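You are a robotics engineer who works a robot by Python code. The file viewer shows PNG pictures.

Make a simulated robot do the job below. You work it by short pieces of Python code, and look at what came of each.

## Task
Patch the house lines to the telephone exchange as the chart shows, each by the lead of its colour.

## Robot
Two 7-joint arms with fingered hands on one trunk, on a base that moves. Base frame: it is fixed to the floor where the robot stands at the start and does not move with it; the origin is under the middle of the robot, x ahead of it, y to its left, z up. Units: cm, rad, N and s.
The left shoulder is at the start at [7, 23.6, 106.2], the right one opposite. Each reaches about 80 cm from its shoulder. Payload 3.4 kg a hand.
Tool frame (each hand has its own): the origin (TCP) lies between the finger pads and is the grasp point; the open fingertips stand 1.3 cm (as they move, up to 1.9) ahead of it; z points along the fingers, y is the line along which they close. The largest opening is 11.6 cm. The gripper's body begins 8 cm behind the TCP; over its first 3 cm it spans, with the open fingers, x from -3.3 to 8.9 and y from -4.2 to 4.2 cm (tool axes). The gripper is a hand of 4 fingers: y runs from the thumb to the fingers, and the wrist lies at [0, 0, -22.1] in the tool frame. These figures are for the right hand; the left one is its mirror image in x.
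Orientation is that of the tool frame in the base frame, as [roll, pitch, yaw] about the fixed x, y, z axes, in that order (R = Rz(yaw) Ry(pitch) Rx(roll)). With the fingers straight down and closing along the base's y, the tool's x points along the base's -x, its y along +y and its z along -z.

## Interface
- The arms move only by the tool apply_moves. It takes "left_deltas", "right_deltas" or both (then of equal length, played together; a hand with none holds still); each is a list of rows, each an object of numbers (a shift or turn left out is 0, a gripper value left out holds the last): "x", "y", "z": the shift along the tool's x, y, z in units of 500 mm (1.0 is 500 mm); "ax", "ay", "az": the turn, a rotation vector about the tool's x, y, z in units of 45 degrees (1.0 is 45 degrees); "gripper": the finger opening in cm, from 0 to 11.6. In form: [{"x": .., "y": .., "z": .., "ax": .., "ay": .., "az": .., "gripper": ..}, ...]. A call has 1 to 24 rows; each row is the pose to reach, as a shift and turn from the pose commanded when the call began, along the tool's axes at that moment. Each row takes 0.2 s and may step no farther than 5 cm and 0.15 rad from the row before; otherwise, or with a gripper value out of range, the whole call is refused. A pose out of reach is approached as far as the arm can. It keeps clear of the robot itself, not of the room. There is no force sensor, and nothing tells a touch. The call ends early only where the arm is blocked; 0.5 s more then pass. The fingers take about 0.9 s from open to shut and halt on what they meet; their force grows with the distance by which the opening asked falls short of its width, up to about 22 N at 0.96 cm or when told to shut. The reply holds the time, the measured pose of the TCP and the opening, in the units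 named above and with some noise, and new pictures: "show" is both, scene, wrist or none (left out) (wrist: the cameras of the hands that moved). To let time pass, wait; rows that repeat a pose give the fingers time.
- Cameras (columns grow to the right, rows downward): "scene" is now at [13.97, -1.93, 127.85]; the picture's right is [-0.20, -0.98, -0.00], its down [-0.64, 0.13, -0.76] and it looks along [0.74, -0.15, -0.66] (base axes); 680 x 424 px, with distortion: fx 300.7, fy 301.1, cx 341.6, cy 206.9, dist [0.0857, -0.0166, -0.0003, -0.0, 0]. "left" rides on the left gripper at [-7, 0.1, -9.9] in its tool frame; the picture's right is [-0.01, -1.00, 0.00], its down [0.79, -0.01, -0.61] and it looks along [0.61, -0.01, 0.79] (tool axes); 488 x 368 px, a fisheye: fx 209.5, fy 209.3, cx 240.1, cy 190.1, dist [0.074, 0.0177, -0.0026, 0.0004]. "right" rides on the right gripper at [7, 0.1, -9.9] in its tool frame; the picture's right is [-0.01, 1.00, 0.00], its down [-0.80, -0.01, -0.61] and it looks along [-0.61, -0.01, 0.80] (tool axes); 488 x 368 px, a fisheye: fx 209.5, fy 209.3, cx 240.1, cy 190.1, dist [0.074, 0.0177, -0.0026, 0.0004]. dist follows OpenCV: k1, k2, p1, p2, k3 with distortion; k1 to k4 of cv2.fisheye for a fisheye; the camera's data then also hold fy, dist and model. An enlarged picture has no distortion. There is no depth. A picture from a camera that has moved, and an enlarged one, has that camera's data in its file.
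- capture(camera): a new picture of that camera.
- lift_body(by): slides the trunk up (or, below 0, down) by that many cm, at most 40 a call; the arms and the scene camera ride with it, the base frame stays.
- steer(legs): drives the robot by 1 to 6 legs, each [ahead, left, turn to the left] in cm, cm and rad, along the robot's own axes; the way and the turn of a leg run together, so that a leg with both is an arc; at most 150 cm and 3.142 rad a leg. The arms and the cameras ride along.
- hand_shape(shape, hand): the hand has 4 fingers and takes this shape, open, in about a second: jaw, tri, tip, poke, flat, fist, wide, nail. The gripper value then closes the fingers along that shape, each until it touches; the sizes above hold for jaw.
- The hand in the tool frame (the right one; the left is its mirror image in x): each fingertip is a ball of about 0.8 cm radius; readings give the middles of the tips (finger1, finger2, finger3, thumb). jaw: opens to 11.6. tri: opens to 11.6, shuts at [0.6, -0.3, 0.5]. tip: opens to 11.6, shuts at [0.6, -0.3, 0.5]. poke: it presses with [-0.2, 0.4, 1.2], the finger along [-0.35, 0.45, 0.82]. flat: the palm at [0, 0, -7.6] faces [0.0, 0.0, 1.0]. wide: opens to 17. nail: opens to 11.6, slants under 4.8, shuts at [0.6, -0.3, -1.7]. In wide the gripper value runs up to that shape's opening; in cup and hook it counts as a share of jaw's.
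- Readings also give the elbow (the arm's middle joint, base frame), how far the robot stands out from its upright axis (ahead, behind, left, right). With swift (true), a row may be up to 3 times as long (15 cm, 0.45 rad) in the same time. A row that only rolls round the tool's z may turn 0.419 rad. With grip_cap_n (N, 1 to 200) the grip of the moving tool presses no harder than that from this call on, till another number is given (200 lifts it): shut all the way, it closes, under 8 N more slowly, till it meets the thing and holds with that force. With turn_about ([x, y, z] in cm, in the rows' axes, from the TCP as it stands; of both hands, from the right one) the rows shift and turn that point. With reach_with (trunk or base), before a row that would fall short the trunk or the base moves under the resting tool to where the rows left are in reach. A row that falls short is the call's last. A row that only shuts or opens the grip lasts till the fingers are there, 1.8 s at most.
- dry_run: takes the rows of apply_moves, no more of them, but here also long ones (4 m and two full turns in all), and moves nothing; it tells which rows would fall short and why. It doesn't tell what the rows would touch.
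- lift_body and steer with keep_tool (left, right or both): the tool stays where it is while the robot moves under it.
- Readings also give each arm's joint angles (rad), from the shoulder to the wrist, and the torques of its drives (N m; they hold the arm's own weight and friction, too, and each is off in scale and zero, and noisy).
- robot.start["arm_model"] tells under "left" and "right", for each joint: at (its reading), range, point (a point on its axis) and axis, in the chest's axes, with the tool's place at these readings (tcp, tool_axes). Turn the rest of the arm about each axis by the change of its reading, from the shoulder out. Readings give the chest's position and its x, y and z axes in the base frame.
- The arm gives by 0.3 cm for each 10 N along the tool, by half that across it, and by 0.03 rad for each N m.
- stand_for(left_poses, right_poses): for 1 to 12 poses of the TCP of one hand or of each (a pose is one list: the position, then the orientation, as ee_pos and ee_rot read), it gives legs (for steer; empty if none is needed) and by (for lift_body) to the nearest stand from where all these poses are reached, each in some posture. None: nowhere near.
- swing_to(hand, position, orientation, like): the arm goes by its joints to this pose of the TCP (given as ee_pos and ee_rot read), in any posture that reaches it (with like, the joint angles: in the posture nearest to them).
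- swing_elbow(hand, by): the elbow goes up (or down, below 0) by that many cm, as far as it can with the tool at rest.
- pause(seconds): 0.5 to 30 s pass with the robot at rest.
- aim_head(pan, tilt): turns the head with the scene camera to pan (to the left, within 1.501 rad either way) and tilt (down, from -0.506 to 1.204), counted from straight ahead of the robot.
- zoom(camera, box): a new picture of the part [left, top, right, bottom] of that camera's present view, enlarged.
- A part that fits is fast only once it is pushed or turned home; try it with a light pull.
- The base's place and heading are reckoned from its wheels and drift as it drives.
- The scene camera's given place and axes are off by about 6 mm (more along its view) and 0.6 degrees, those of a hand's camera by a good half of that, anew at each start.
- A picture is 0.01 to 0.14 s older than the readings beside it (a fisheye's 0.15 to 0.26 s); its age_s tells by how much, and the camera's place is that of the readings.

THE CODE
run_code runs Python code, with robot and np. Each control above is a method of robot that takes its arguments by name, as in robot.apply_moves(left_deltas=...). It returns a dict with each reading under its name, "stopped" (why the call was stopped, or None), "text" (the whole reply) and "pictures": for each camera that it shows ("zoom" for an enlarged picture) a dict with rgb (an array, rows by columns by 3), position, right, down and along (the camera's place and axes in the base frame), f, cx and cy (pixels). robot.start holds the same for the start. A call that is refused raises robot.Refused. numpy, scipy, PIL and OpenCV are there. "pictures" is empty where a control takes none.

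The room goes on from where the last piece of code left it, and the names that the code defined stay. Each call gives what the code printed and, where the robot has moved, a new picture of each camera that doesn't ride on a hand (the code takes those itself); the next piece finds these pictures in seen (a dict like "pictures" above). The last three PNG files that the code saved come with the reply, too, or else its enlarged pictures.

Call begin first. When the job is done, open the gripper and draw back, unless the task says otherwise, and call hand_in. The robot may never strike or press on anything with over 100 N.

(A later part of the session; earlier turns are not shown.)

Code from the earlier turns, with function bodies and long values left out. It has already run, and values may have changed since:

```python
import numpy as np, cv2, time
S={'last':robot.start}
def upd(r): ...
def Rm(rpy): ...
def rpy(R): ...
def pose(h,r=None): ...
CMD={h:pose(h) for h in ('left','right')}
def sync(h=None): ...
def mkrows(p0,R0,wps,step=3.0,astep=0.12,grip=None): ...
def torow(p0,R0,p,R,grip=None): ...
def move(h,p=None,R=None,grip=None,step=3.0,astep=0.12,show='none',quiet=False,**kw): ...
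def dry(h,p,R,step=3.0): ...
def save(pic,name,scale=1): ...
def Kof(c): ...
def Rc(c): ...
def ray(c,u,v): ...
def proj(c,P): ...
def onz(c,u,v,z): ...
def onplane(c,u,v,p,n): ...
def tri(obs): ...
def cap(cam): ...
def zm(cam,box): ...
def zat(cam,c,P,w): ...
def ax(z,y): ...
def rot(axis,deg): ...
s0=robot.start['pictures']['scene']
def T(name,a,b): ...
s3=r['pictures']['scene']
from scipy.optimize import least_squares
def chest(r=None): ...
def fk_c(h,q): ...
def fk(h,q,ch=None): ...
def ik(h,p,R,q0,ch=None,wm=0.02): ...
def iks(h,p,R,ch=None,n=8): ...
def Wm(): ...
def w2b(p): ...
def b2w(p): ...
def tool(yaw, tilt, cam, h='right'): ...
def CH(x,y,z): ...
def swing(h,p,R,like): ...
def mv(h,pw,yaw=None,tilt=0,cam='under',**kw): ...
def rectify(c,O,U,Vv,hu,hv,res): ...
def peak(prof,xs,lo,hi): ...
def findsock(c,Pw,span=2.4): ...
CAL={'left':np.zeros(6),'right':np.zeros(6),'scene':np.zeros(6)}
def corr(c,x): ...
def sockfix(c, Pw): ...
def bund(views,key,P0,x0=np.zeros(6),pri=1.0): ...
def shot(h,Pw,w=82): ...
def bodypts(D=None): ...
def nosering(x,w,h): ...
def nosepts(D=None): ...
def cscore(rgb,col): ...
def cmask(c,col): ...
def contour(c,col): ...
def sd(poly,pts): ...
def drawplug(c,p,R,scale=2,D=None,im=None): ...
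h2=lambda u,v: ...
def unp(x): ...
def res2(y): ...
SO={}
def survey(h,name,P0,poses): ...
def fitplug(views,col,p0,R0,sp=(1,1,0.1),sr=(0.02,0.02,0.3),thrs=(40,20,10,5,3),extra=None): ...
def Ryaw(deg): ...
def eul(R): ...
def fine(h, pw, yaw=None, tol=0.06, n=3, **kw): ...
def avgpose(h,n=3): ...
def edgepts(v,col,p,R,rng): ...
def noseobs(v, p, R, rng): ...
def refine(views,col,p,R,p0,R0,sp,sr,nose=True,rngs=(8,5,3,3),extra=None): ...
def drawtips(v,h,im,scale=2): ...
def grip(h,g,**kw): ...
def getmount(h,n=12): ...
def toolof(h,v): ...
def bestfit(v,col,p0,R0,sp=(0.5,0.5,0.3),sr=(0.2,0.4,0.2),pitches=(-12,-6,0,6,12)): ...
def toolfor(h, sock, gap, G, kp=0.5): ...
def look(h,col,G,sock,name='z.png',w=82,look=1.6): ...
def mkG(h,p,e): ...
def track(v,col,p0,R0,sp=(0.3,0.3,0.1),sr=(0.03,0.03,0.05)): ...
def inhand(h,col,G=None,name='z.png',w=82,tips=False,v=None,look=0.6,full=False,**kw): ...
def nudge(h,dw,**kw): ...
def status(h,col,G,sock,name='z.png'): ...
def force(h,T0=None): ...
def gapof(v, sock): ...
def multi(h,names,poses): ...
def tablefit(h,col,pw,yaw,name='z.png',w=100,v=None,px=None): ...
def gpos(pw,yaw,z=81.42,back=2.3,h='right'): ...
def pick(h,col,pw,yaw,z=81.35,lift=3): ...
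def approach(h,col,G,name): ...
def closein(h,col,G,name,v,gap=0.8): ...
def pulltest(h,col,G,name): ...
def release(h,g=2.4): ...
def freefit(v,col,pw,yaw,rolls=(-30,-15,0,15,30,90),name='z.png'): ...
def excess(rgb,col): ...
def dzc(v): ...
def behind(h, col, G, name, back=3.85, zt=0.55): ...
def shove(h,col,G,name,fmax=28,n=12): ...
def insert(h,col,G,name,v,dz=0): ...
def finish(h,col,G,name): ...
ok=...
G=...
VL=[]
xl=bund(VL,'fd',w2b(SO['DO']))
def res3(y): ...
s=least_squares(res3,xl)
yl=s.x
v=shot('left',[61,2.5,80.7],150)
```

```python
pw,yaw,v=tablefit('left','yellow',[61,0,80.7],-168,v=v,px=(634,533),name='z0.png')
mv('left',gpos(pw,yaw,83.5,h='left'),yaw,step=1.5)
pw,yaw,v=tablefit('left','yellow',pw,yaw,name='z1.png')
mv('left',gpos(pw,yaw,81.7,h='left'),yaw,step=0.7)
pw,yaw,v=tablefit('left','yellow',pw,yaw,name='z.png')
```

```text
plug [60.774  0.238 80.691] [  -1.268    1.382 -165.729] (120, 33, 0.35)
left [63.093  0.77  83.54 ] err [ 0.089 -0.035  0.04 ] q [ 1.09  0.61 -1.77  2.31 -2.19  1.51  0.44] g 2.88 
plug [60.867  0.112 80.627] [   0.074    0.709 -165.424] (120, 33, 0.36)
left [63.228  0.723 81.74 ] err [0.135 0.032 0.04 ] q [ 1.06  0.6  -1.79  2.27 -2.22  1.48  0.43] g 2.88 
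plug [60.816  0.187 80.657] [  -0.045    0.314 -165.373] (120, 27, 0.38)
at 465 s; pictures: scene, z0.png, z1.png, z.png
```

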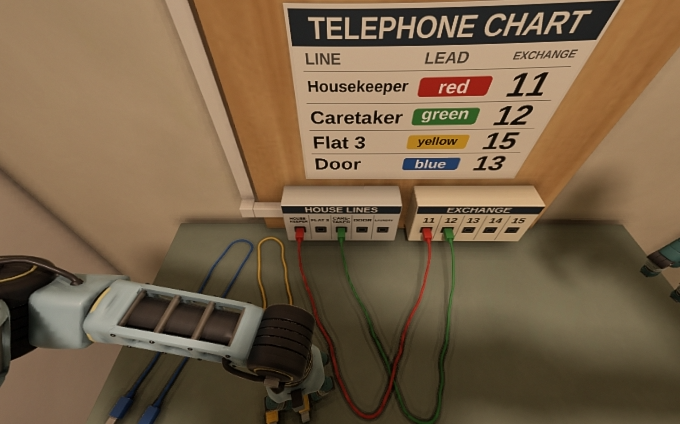

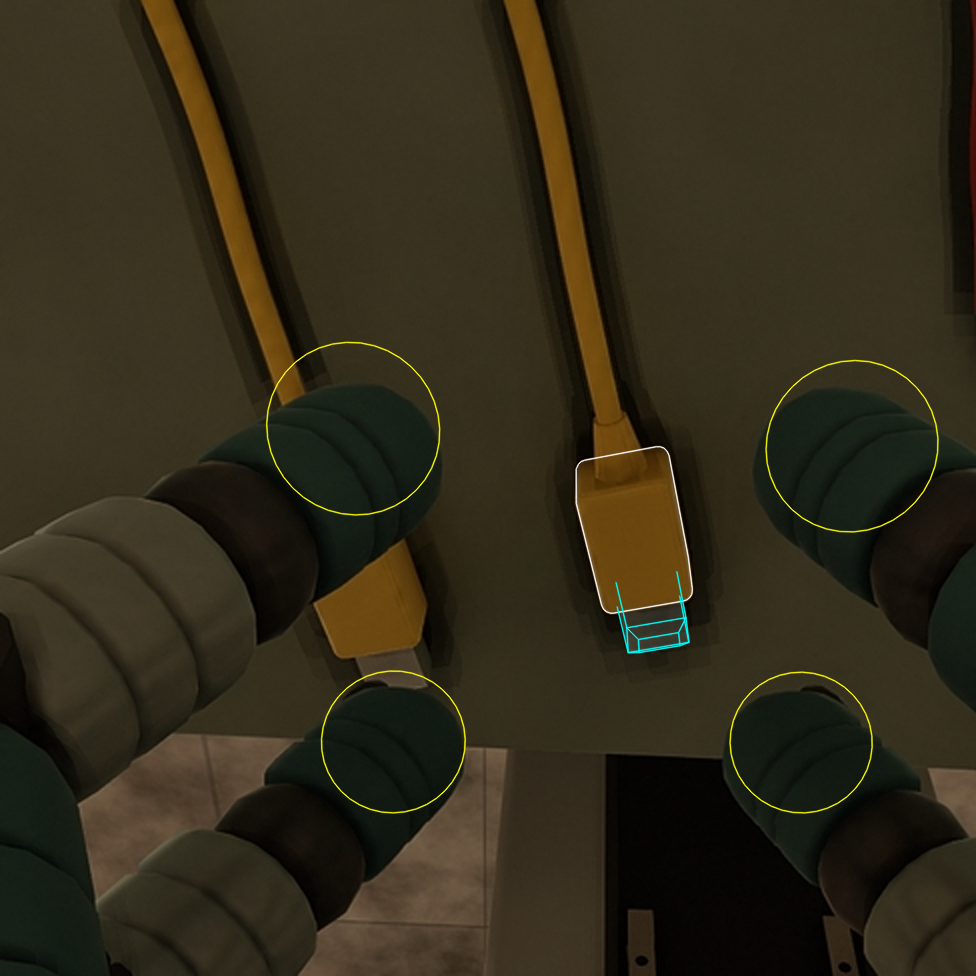

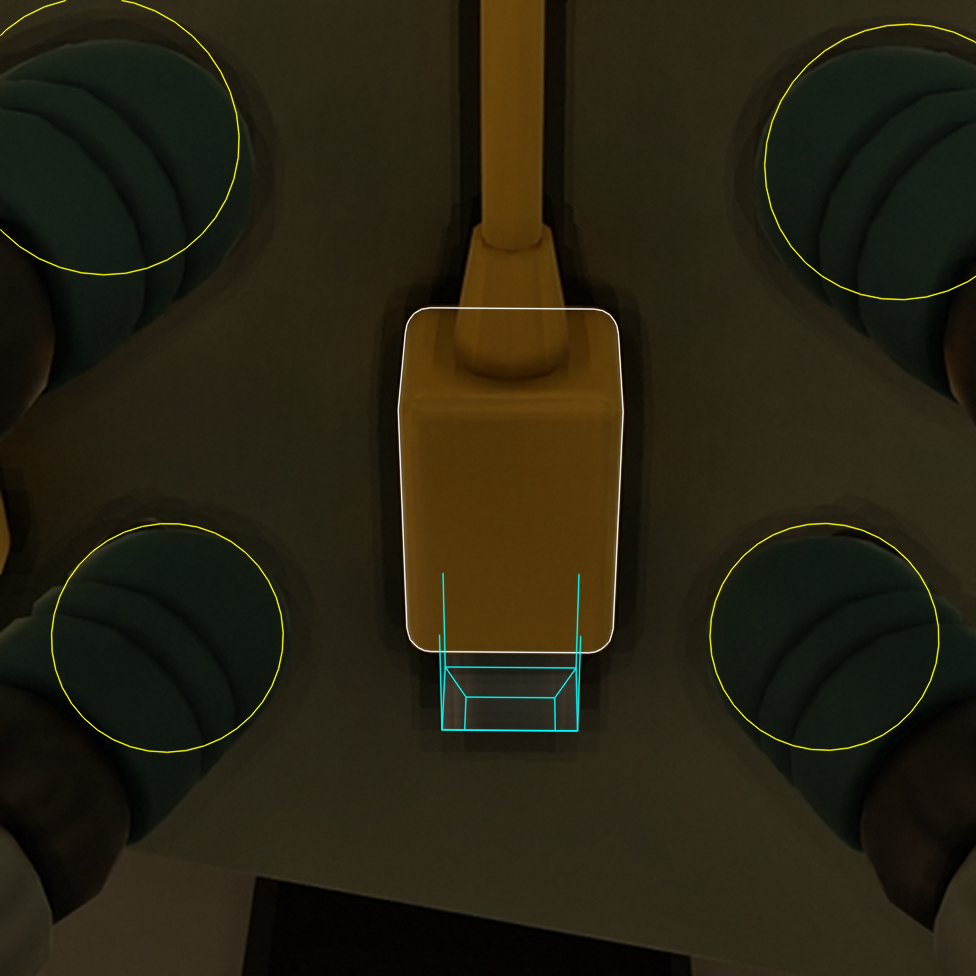

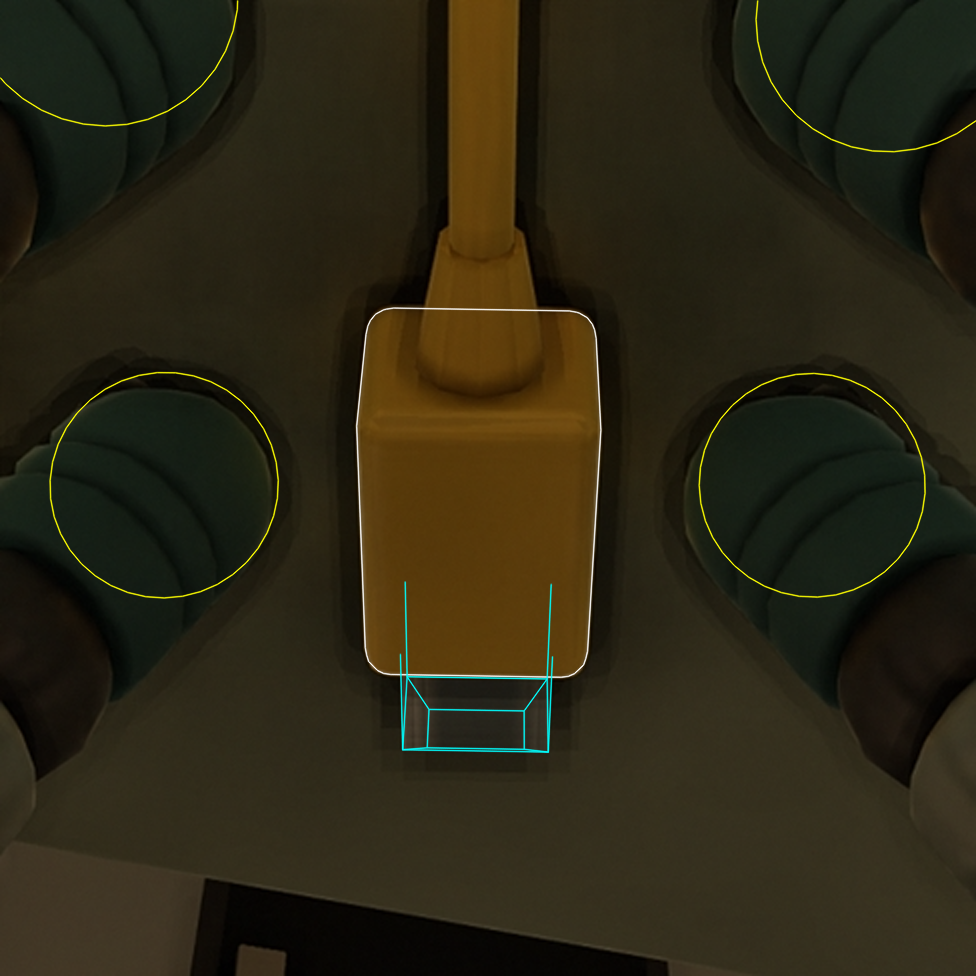

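```python
G,v=pick('left','yellow',pw,yaw,z=81.25,lift=2)
mv('left',[66,-3,89],-140,step=1.5,astep=0.1); save(cap('scene'),'a.png')
mv('left',[71,-6,91],-95,step=1.5,astep=0.1)
c=cap('left'); save(c,'l.png',1.5)
```

```text
left at [63.083  0.672 81.37 ] err [ 0.041 -0.096  0.12 ] eul [ 179.909    0.115 -165.298] g 2.96
width 2.13 [[-1.87, 1.75, 0.39], [1.98, 1.92, 0.48], [1.88, -1.79, 0.48], [-1.93, -1.9, 0.44]]
width 0.93 [[-1.95, 0.8, 0.36], [1.97, 1.29, 0.46], [1.86, -1.26, 0.49], [-1.99, -0.81, 0.33]]
plug [60.783  0.028 82.229] [  -1.087   -6.135 -165.522] (121, 23, 0.55) in tool [2.613 0.192 1.072] [-0.678 -6.16  -0.207]
left [66.206 -3.152 89.02 ] err [ 0.206 -0.152  0.02 ] q [ 1.1   0.47 -1.55  2.23 -2.02  1.67  0.86] g 0.7 
left [71.054 -5.926 91.07 ] err [0.054 0.074 0.07 ] q [ 1.07  0.35 -1.4   2.03 -2.    1.76  1.51] g 0.71
at 477 s; pictures: scene, z.png, a.png, l.png
```

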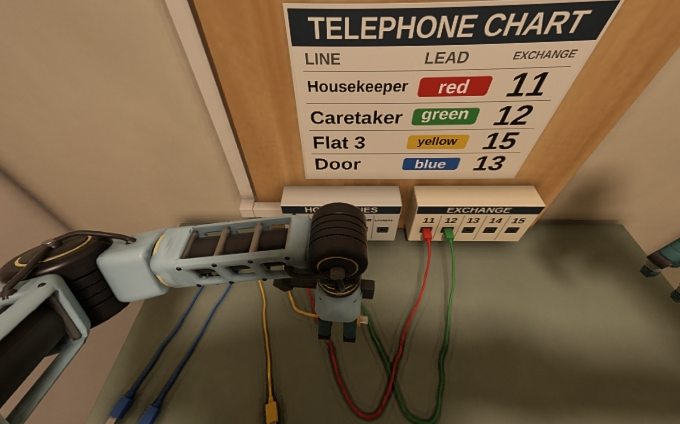

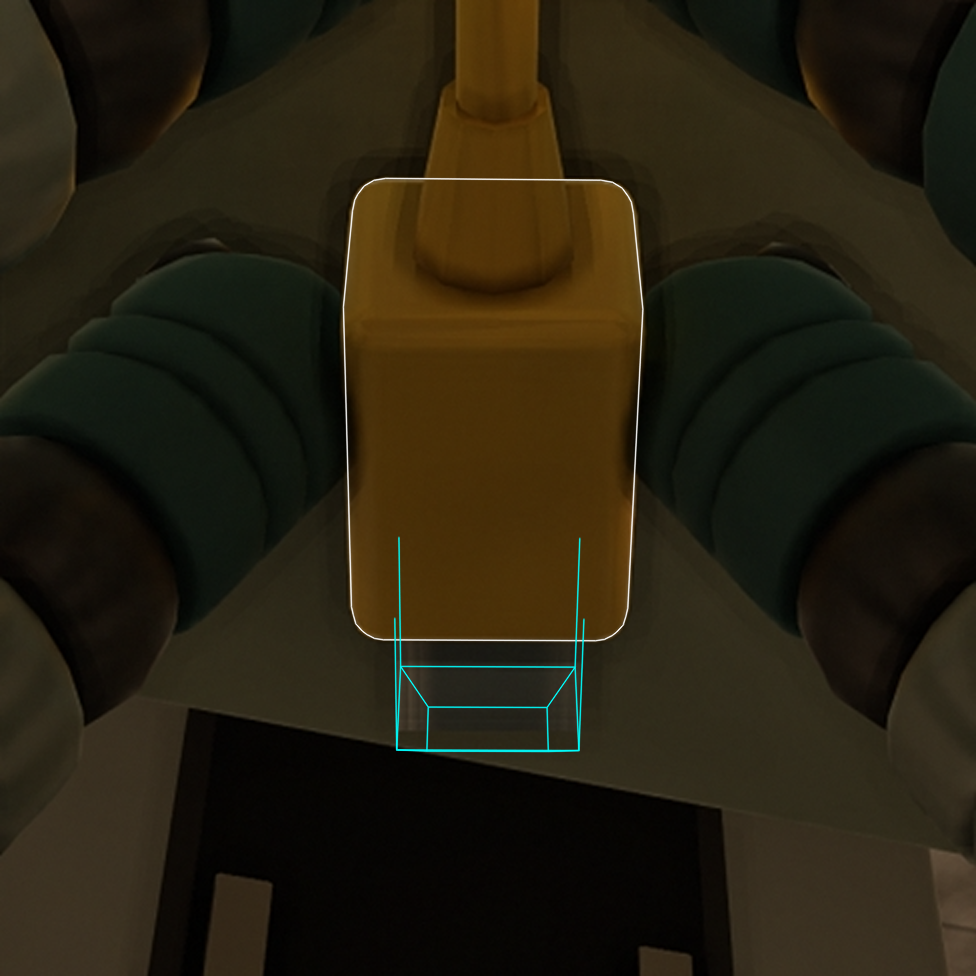

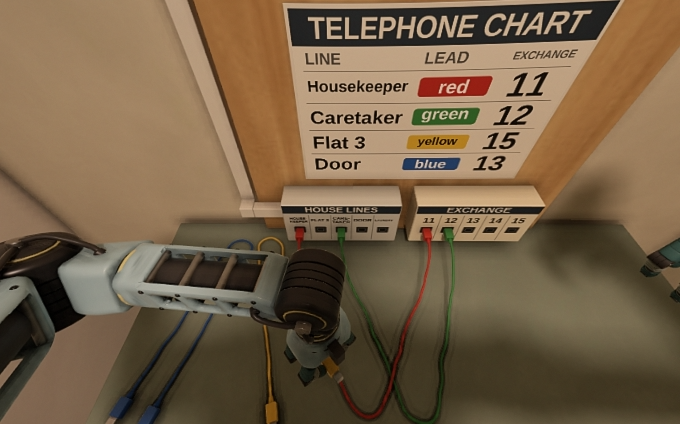

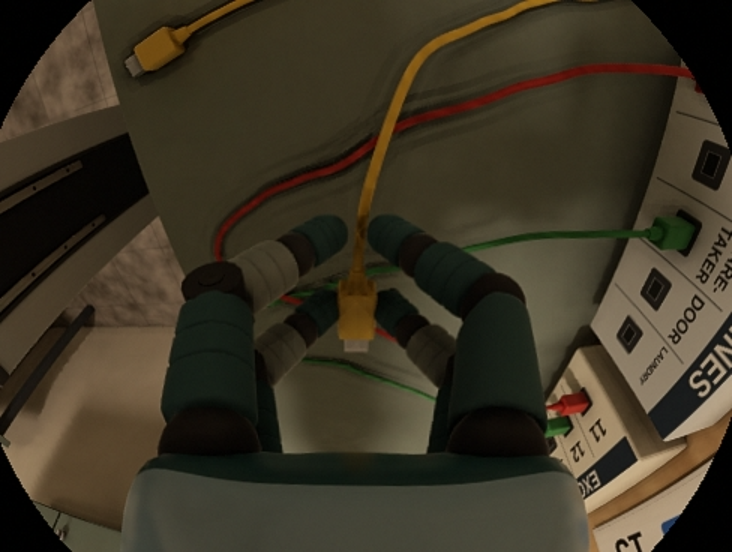

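```python
mv('left',[77,-4.5,90],-50,step=1.5,astep=0.1)
mv('left',[82,-2,89],0,step=1.5,astep=0.1)
G=mkG('left',[2.4,0.15,0.85],[0,0,0])
G,v=inhand('left','yellow',G,full=True); save(v['full'],'l.png',1.5)
```

```text
left [77.077 -4.544 90.11 ] err [ 0.077 -0.044  0.11 ] q [ 1.01  0.35 -1.28  1.85 -2.06  1.77  2.06] g 0.7 
left [82.02  -2.104 88.93 ] err [ 0.02  -0.104 -0.07 ] q [ 0.94  0.35 -1.15  1.7  -2.14  1.79  2.72] g 0.7 
plug [84.653 -2.102 88.136] [ 0.08  -1.973 -0.461] (105, 33, 0.43) in tool [2.567 0.157 0.924] [-0.025 -2.061 -0.285]
at 482 s; pictures: scene, z.png, l.png
```

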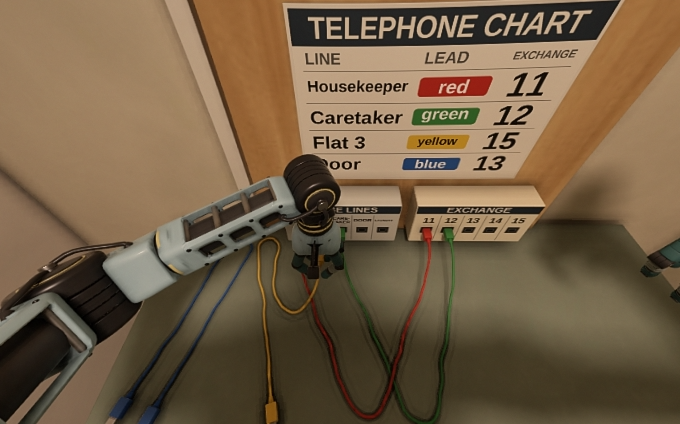

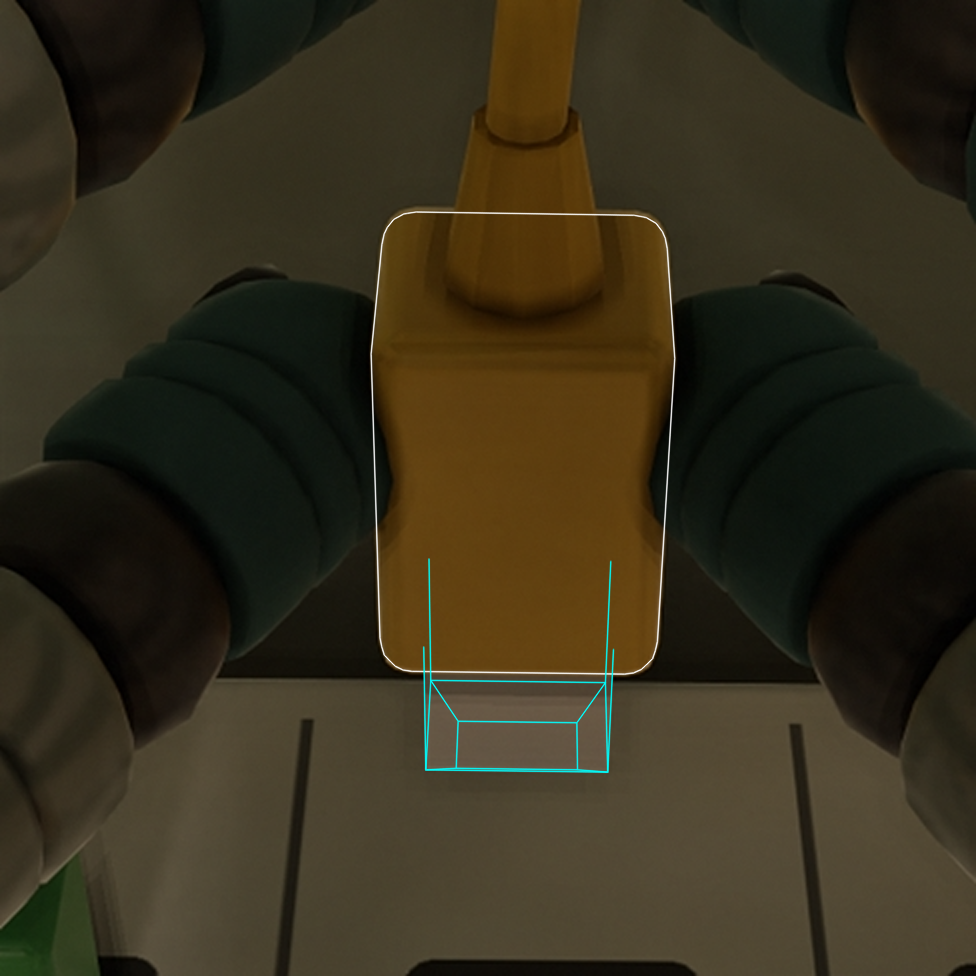

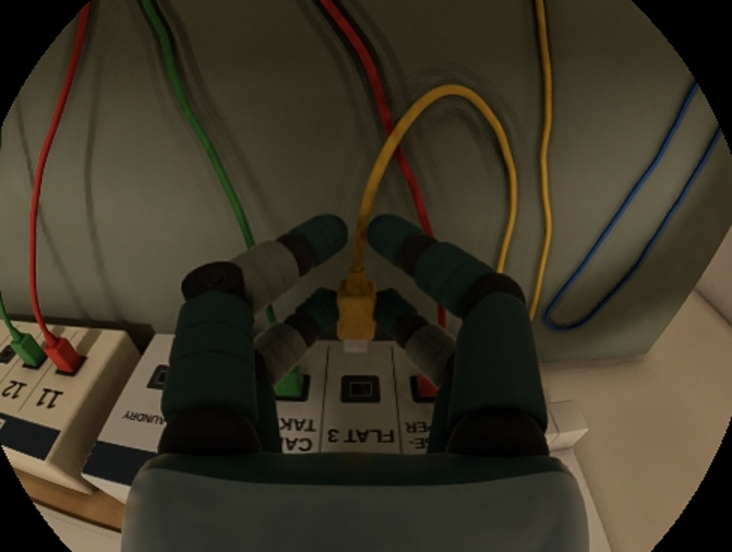

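```python
G,v=approach('left','yellow',G,'F3')
G,v=closein('left','yellow',G,'F3',v); save(v['full'],'l.png',1.5); print(force('left'))
```

```text
plug [85.604 -1.84  87.488] [-0.104 -0.923 -0.34 ] (105, 32, 0.45) in tool [2.581 0.16  0.936] [-0.016 -1.962 -0.287]
plug [87.619 -1.891 87.365] [ 0.093 -1.019 -0.365] (108, 32, 0.45) in tool [2.592 0.161 0.947] [ 0.144 -2.003 -0.222]
tip [90.219 -1.908 87.412] socket here [92.019 -1.874 87.271] w,h,score 1.354 0.972 0.89 tip-socket [-1.8   -0.034  0.141]
plug [88.699 -1.852 87.366] [-0.085 -0.764 -0.3  ] (105, 33, 0.43) in tool [2.581 0.157 0.929] [ 0.029 -1.86  -0.205]
tip [91.299 -1.865 87.4  ] socket here [92.019 -1.857 87.466] w,h,score 1.34 1.041 0.62 tip-socket [-0.721 -0.008 -0.066]
[-0.102 -0.009]
at 487 s; pictures: scene, z1.png, z.png, l.png
```

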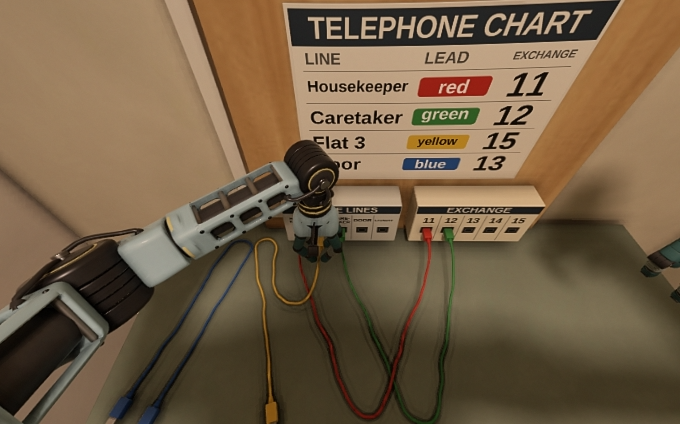

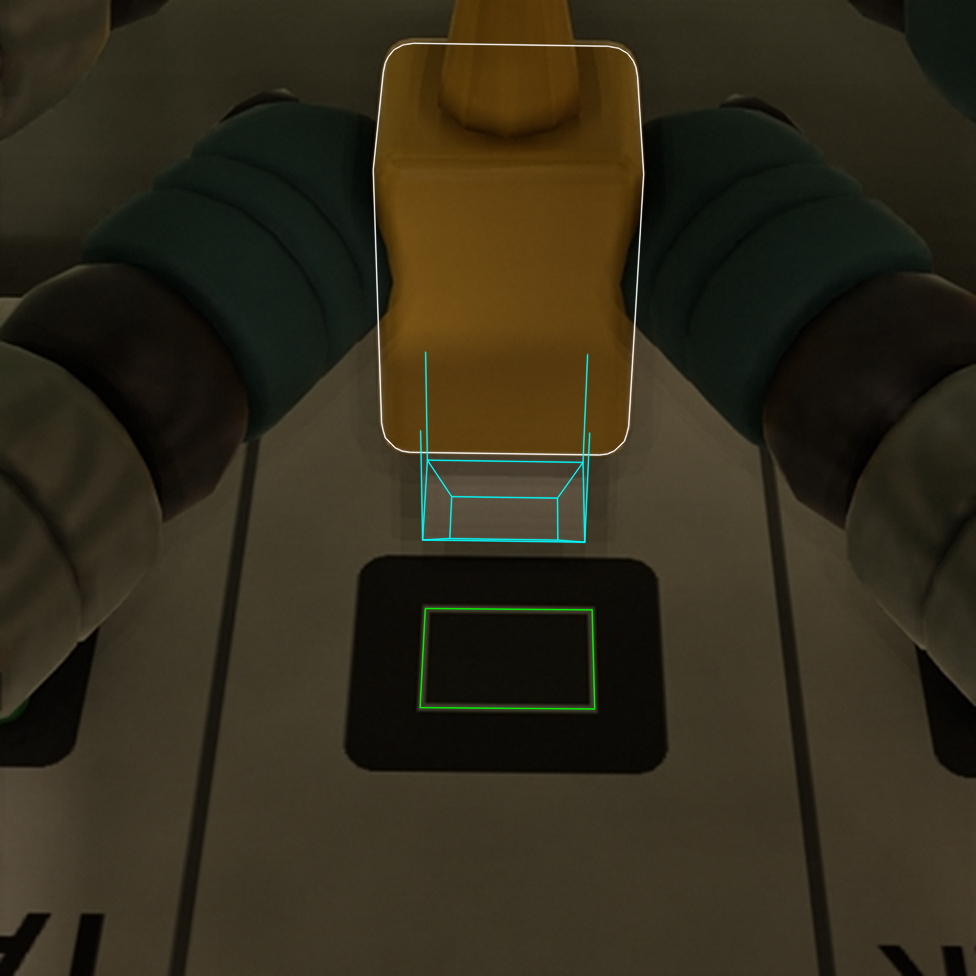

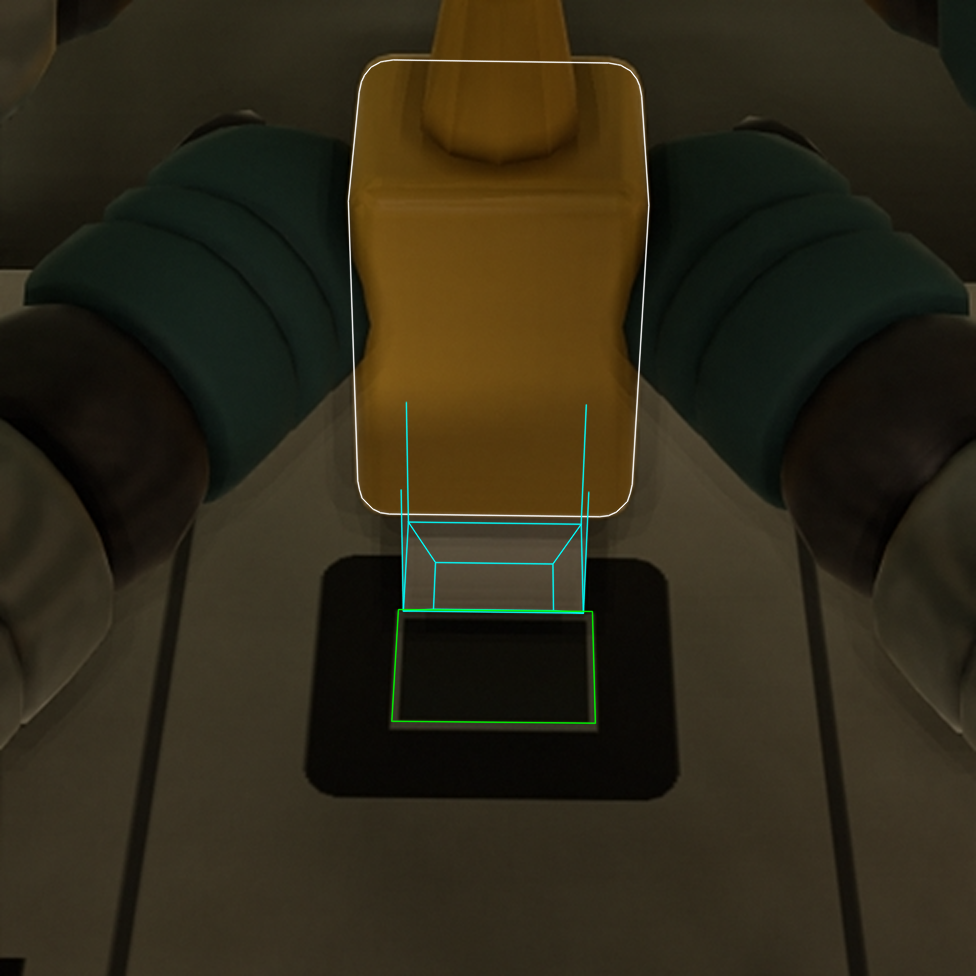

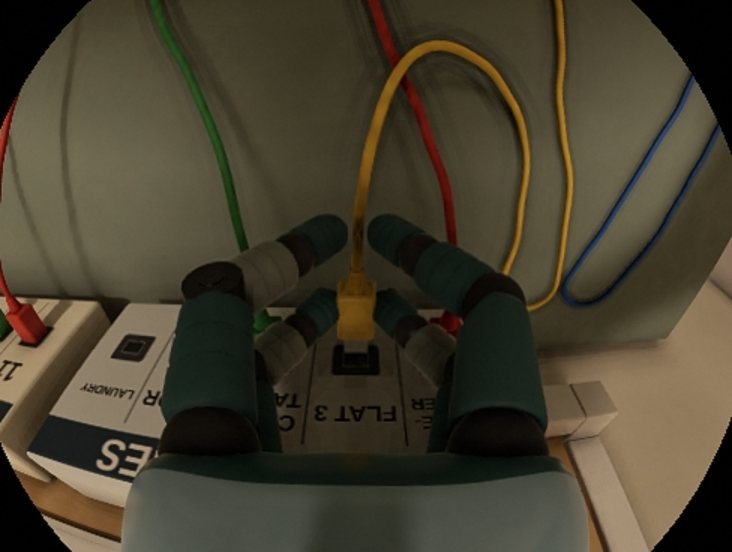

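```python
def behind(h,col,G,name):
    want=np.array([-3.85,-0.06,0.55]) if h=='right' else np.array([4.0,0.15,0.62]); d=G[0]-want
    move(h,CMD[h][0]+CMD[h][1]@d,step=0.5,quiet=True)
    return inhand(h,col,(want,G[1]),look=0,name='z1.png',tips=True,w=90)
G,v,ok=insert('left','yellow',G,'F3',v,dz=0); print(ok)
if not ok and v.get('gap',9)<0.6: G,v,ok=finish('left','yellow',G,'F3')
if ok: G,v,g=pulltest('left','yellow',G,'F3')
save(v['full'],'l.png',1.5)
```

```text
F0 [-0.102 -0.009]
0.5 in [ 1.715 -0.285]
plug [90.097 -1.845 87.261] [-0.1    0.036 -0.111] (108, 12, 0.47) in tool [2.566 0.158 1.002] [ 0.006 -1.072 -0.055]
   F [ 3.054 -0.632] gap 0.847
plug [90.117 -1.964 87.346] [ 0.021  0.47  -0.112] (107, 11, 0.45) in tool [2.549 0.156 0.996] [ 0.009 -0.83  -0.054]
   F [ 4.838 -0.561] gap 0.725
plug [90.352 -1.845 87.332] [ 0.005  0.415 -0.375] (106, 2, 0.44) in tool [2.544 0.161 0.992] [ 0.003 -0.873 -0.203]
   F [ 5.255 -0.093] gap 0.559
plug [90.445 -1.948 87.449] [-0.061  0.057 -0.421] (106, 2, 0.41) in tool [2.524 0.159 0.978] [-0.007 -1.158 -0.227]
   F [ 7.779 -0.012] gap 0.482
plug [90.487 -1.937 87.214] [-0.06  -0.917 -0.413] (107, 16, 0.42) in tool [2.512 0.157 0.983] [-0.018 -2.313 -0.146]
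   F [ 9.942 -0.294] gap 0.396
plug [90.627 -1.915 87.388] [-0.061  0.871 -0.429] (106, 16, 0.42) in tool [2.489 0.158 0.955] [ 0.015 -0.556 -0.173]
   F [11.872 -0.219] gap 0.363
plug [90.904 -1.888 87.299] [-0.031  0.184 -0.16 ] (106, 0, 0.41) in tool [2.514 0.16  0.972] [ 0.032 -1.131 -0.058]
   F [ 9.155 -0.051] gap 0.083
plug [90.943 -1.928 87.417] [-0.074  0.374 -0.246] (105, 0, 0.41) in tool [2.51  0.156 0.975] [ 0.008 -0.992 -0.046]
   F [ 9.533 -0.446] gap -0.016
plug [91.051 -1.804 87.199] [ 0.026  0.139 -0.299] (106, 0, 0.42) in tool [2.472 0.152 0.972] [ 0.035 -1.305 -0.095]
   F [14.306 -1.072] gap -0.016
True
plug [90.911 -1.951 87.426] [ 0.08  -0.341 -0.494] (105, 0, 0.43) in tool [2.576 0.161 0.987] [ 0.169 -1.445 -0.343]
pull [-2.781  1.025] gap -0.019
rest [1.761 0.349]
at 504 s; pictures: scene, z.png, l.png
```

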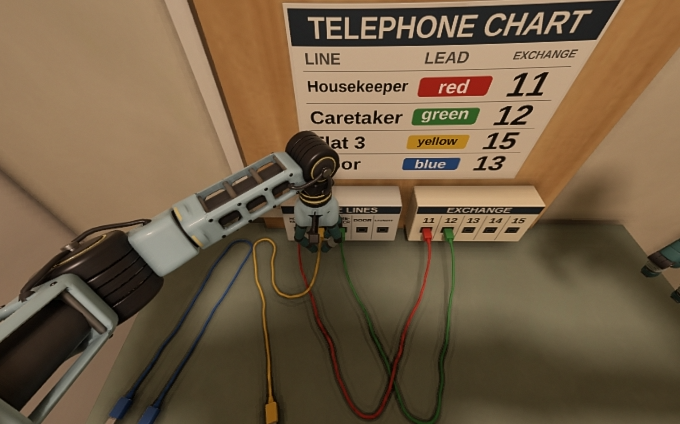

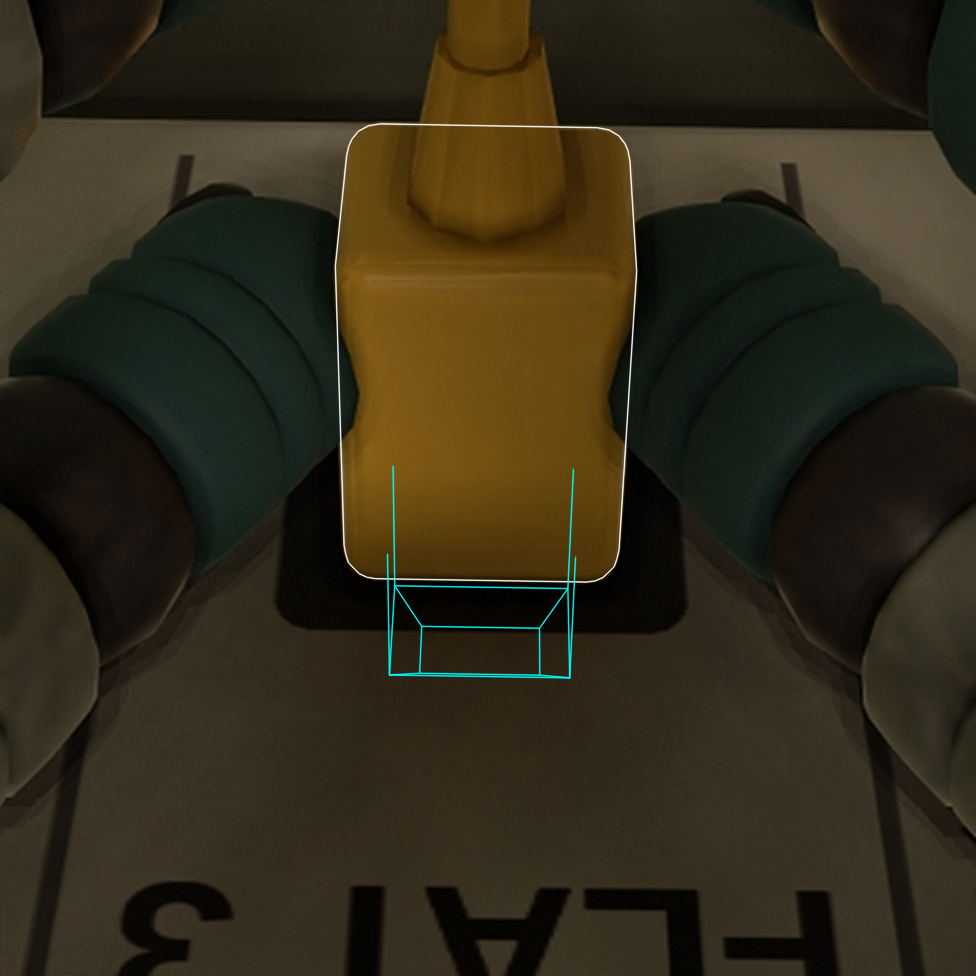

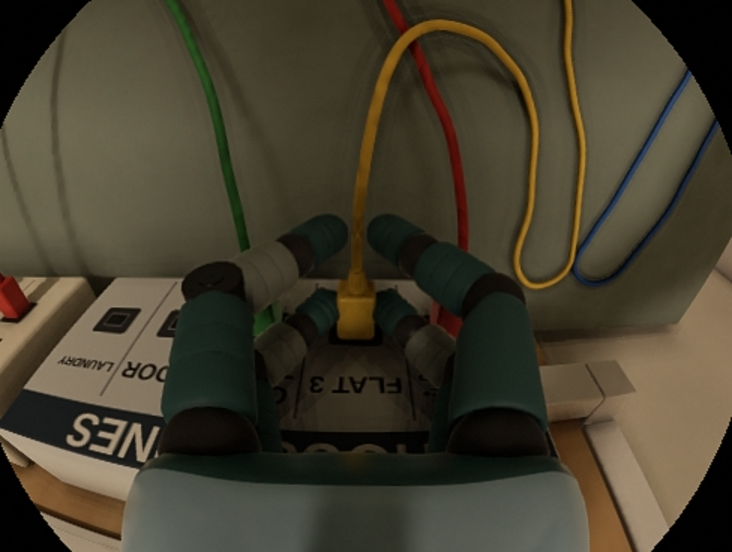

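```python
release('left',2.35)
v=shot('left',SO['F3'],150); save(v,'z0.png',1.5)
for n,uv in dict(FRfoot=(474,399),FLfoot=(208,400)).items(): print(n,b2w(onz(s3,*uv,0)))
for n,uv in dict(FR=(507,366),FL=(246,394),BL=(258,306),BR=(468,289)).items(): print(n,b2w(onz(s0,*uv,0)))
print(S['last']['stands out'],b2w(S['last']['right_elbow']),b2w(chest()[0]))
mv('left',[76,4,98],-70,grip=3.0)
mv('left',[64,6,90],-168)
v=shot('left',[59.5,5.2,80.7],130); save(v,'z.png',2)
r=upd(robot.aim_head(pan=-0.9,tilt=1.15)); sF=r['pictures']['scene']
```

```text
width 2.18 [[-1.89, 2.09, 0.42], [1.9, 1.4, 0.27], [1.93, -1.41, 0.27], [-1.9, -1.89, 0.52]]
[[-1.89, 2.09, 0.42], [1.87, 1.52, 0.28], [1.86, -1.49, 0.35], [-1.9, -1.89, 0.52]]
FRfoot [ 58.439 -69.684   0.   ]
FLfoot [59.003 29.081  0.   ]
FR [ 59.304 -70.236   0.   ]
FL [59.065 30.688  0.   ]
BL [94.576 30.66   0.   ]
BR [ 93.943 -70.109   0.   ]
[52.1, 26.3, 36.5, 57.2] [ 42.252 -57.214 123.36 ] [ 38.615  -6.334 120.83 ]
left [75.96   3.967 97.99 ] err [-0.04  -0.033 -0.01 ] q [ 1.25  0.69 -1.28  2.12 -1.74  1.77  1.73] g 2.98 
left [64.094  5.864 89.97 ] err [ 0.094 -0.136 -0.03 ] q [ 1.16  0.87 -1.6   2.51 -2.01  1.58  0.28] g 2.98
at 519 s; pictures: scene, z0.png, z.png
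```

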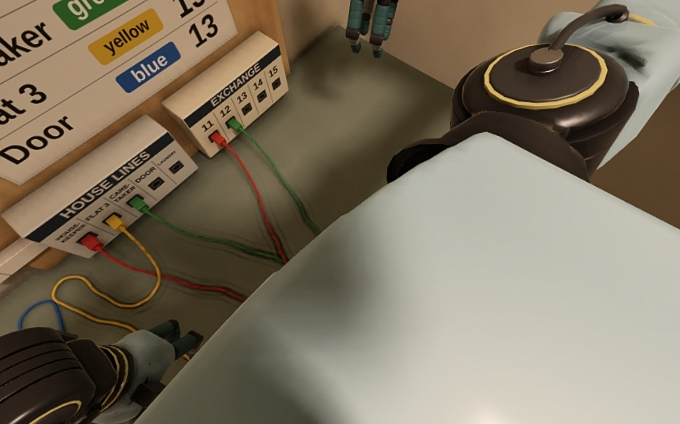

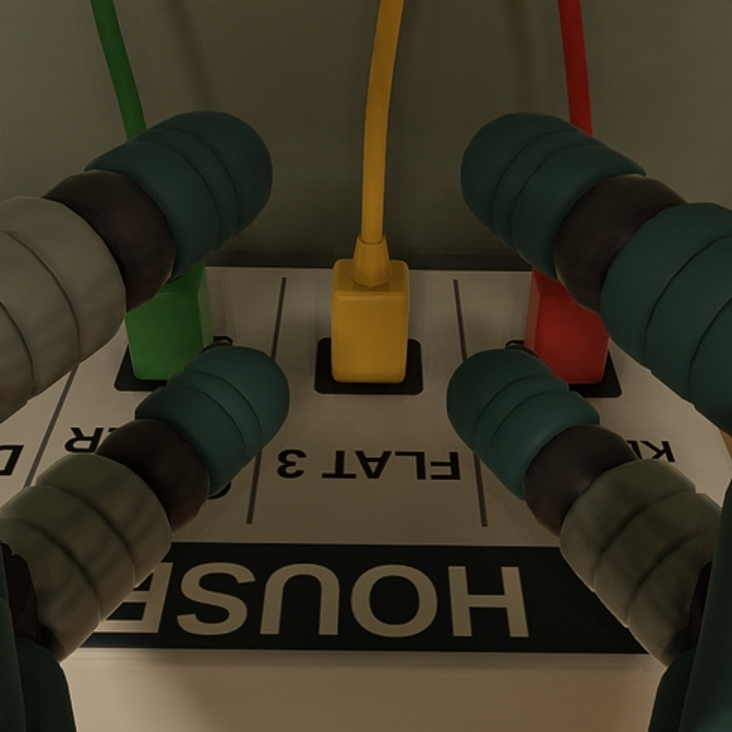

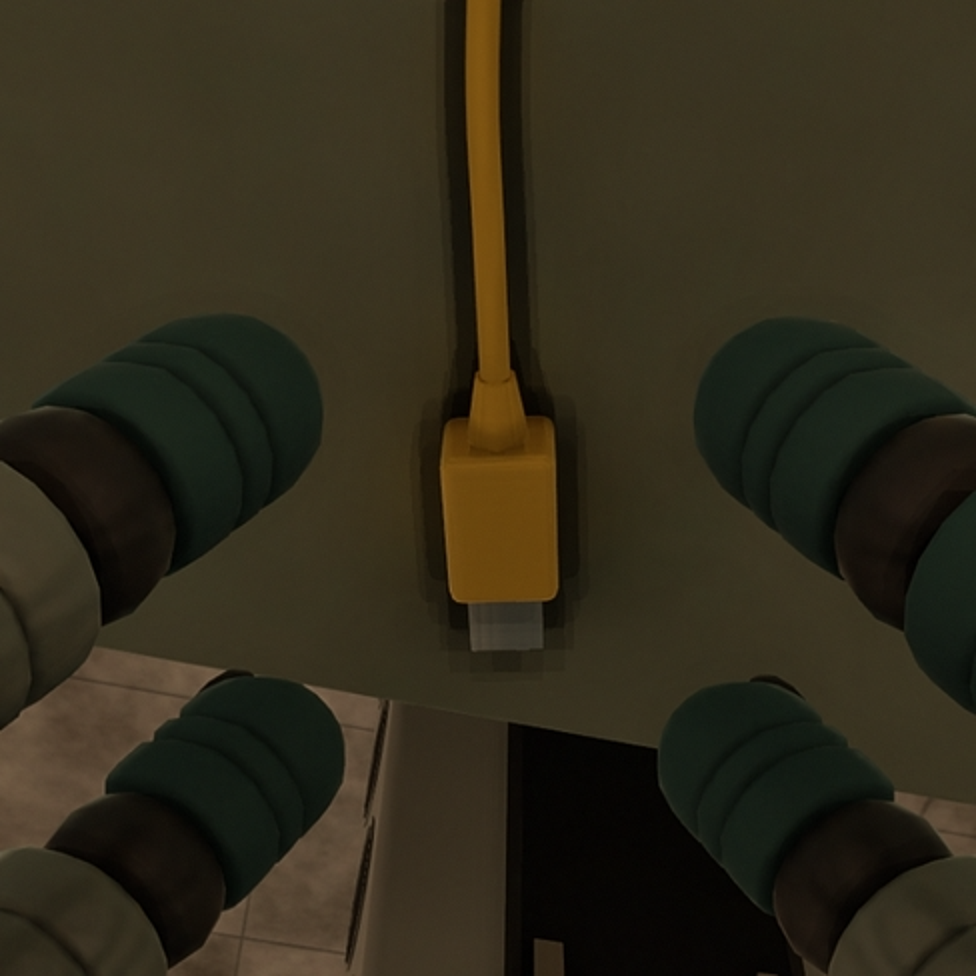

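```python
r=upd(robot.aim_head(pan=0,tilt=0.9))
c0,C0=chest()
r=swing('right',c0+C0@np.array([29.1,-36.9,15.9]),C0@Rm([3.1416,0,3.1416]),[0.3,2.55,0.16,1.5,-0.55,2.0,1.68]); print(r['stands out'])
pw,yaw,v=tablefit('left','yellow',[59.5,5.2,80.7],-165,v=v,px=(500,512),name='z0.png')
mv('left',gpos(pw,yaw,83.5,h='left'),yaw,step=1.5)
pw,yaw,v=tablefit('left','yellow',pw,yaw,name='z1.png')
def pick(h,col,pw,yaw,z=81.25,lift=2):
    fine(h,gpos(pw,yaw,z,back=2.3 if h=='right' else 2.25,h=h),yaw,step=0.7,n=1)
    grip(h,2.1); grip(h,0.7)
    nudge(h,[0,0,lift],step=0.8)
    G=mkG(h,[-2.27,-0.05,0.8] if h=='right' else [2.45,0.16,0.9],[0,0,0])
    return inhand(h,col,G,full=True)
G,v=pick('left','yellow',pw,yaw)
```

```text
right [ 67.812 -43.4   136.75 ] [0.307, 2.562, 0.15, 1.506, -0.548, 2.011, 1.667] elbow [ 41.235 -44.342 143.62 ] None
[35.3, 26.3, 48.7, 45.0]
plug [59.492  5.054 80.671] [  -0.102    1.617 -165.478] (121, 34, 0.39)
left [61.932  5.78  83.46 ] err [ 0.214  0.149 -0.04 ] q [ 1.02  0.83 -1.75  2.44 -2.27  1.5   0.35] g 2.99 
plug [59.637  5.185 80.595] [  -0.122    0.884 -165.482] (120, 34, 0.42)
left at [62.006  5.613 81.367] err [ 0.19  -0.137  0.117] eul [ 179.909    0.229 -165.528] g 2.99
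width 2.05 [[-1.96, 1.94, 0.43], [1.9, 1.91, 0.51], [1.9, -1.9, 0.43], [-1.89, -1.88, 0.55]]
width 1.16 [[-1.94, 0.81, 0.28], [1.86, 1.38, 0.47], [1.97, -1.39, 0.39], [-1.84, -0.89, 0.32]]
plug [59.425  5.095 82.36 ] [   0.098    2.181 -166.1  ] (118, 29, 0.48) in tool [2.585 0.117 0.852] [ 0.225  1.744 -0.563]
at 533 s; pictures: scene, z0.png, z1.png, z.png
```

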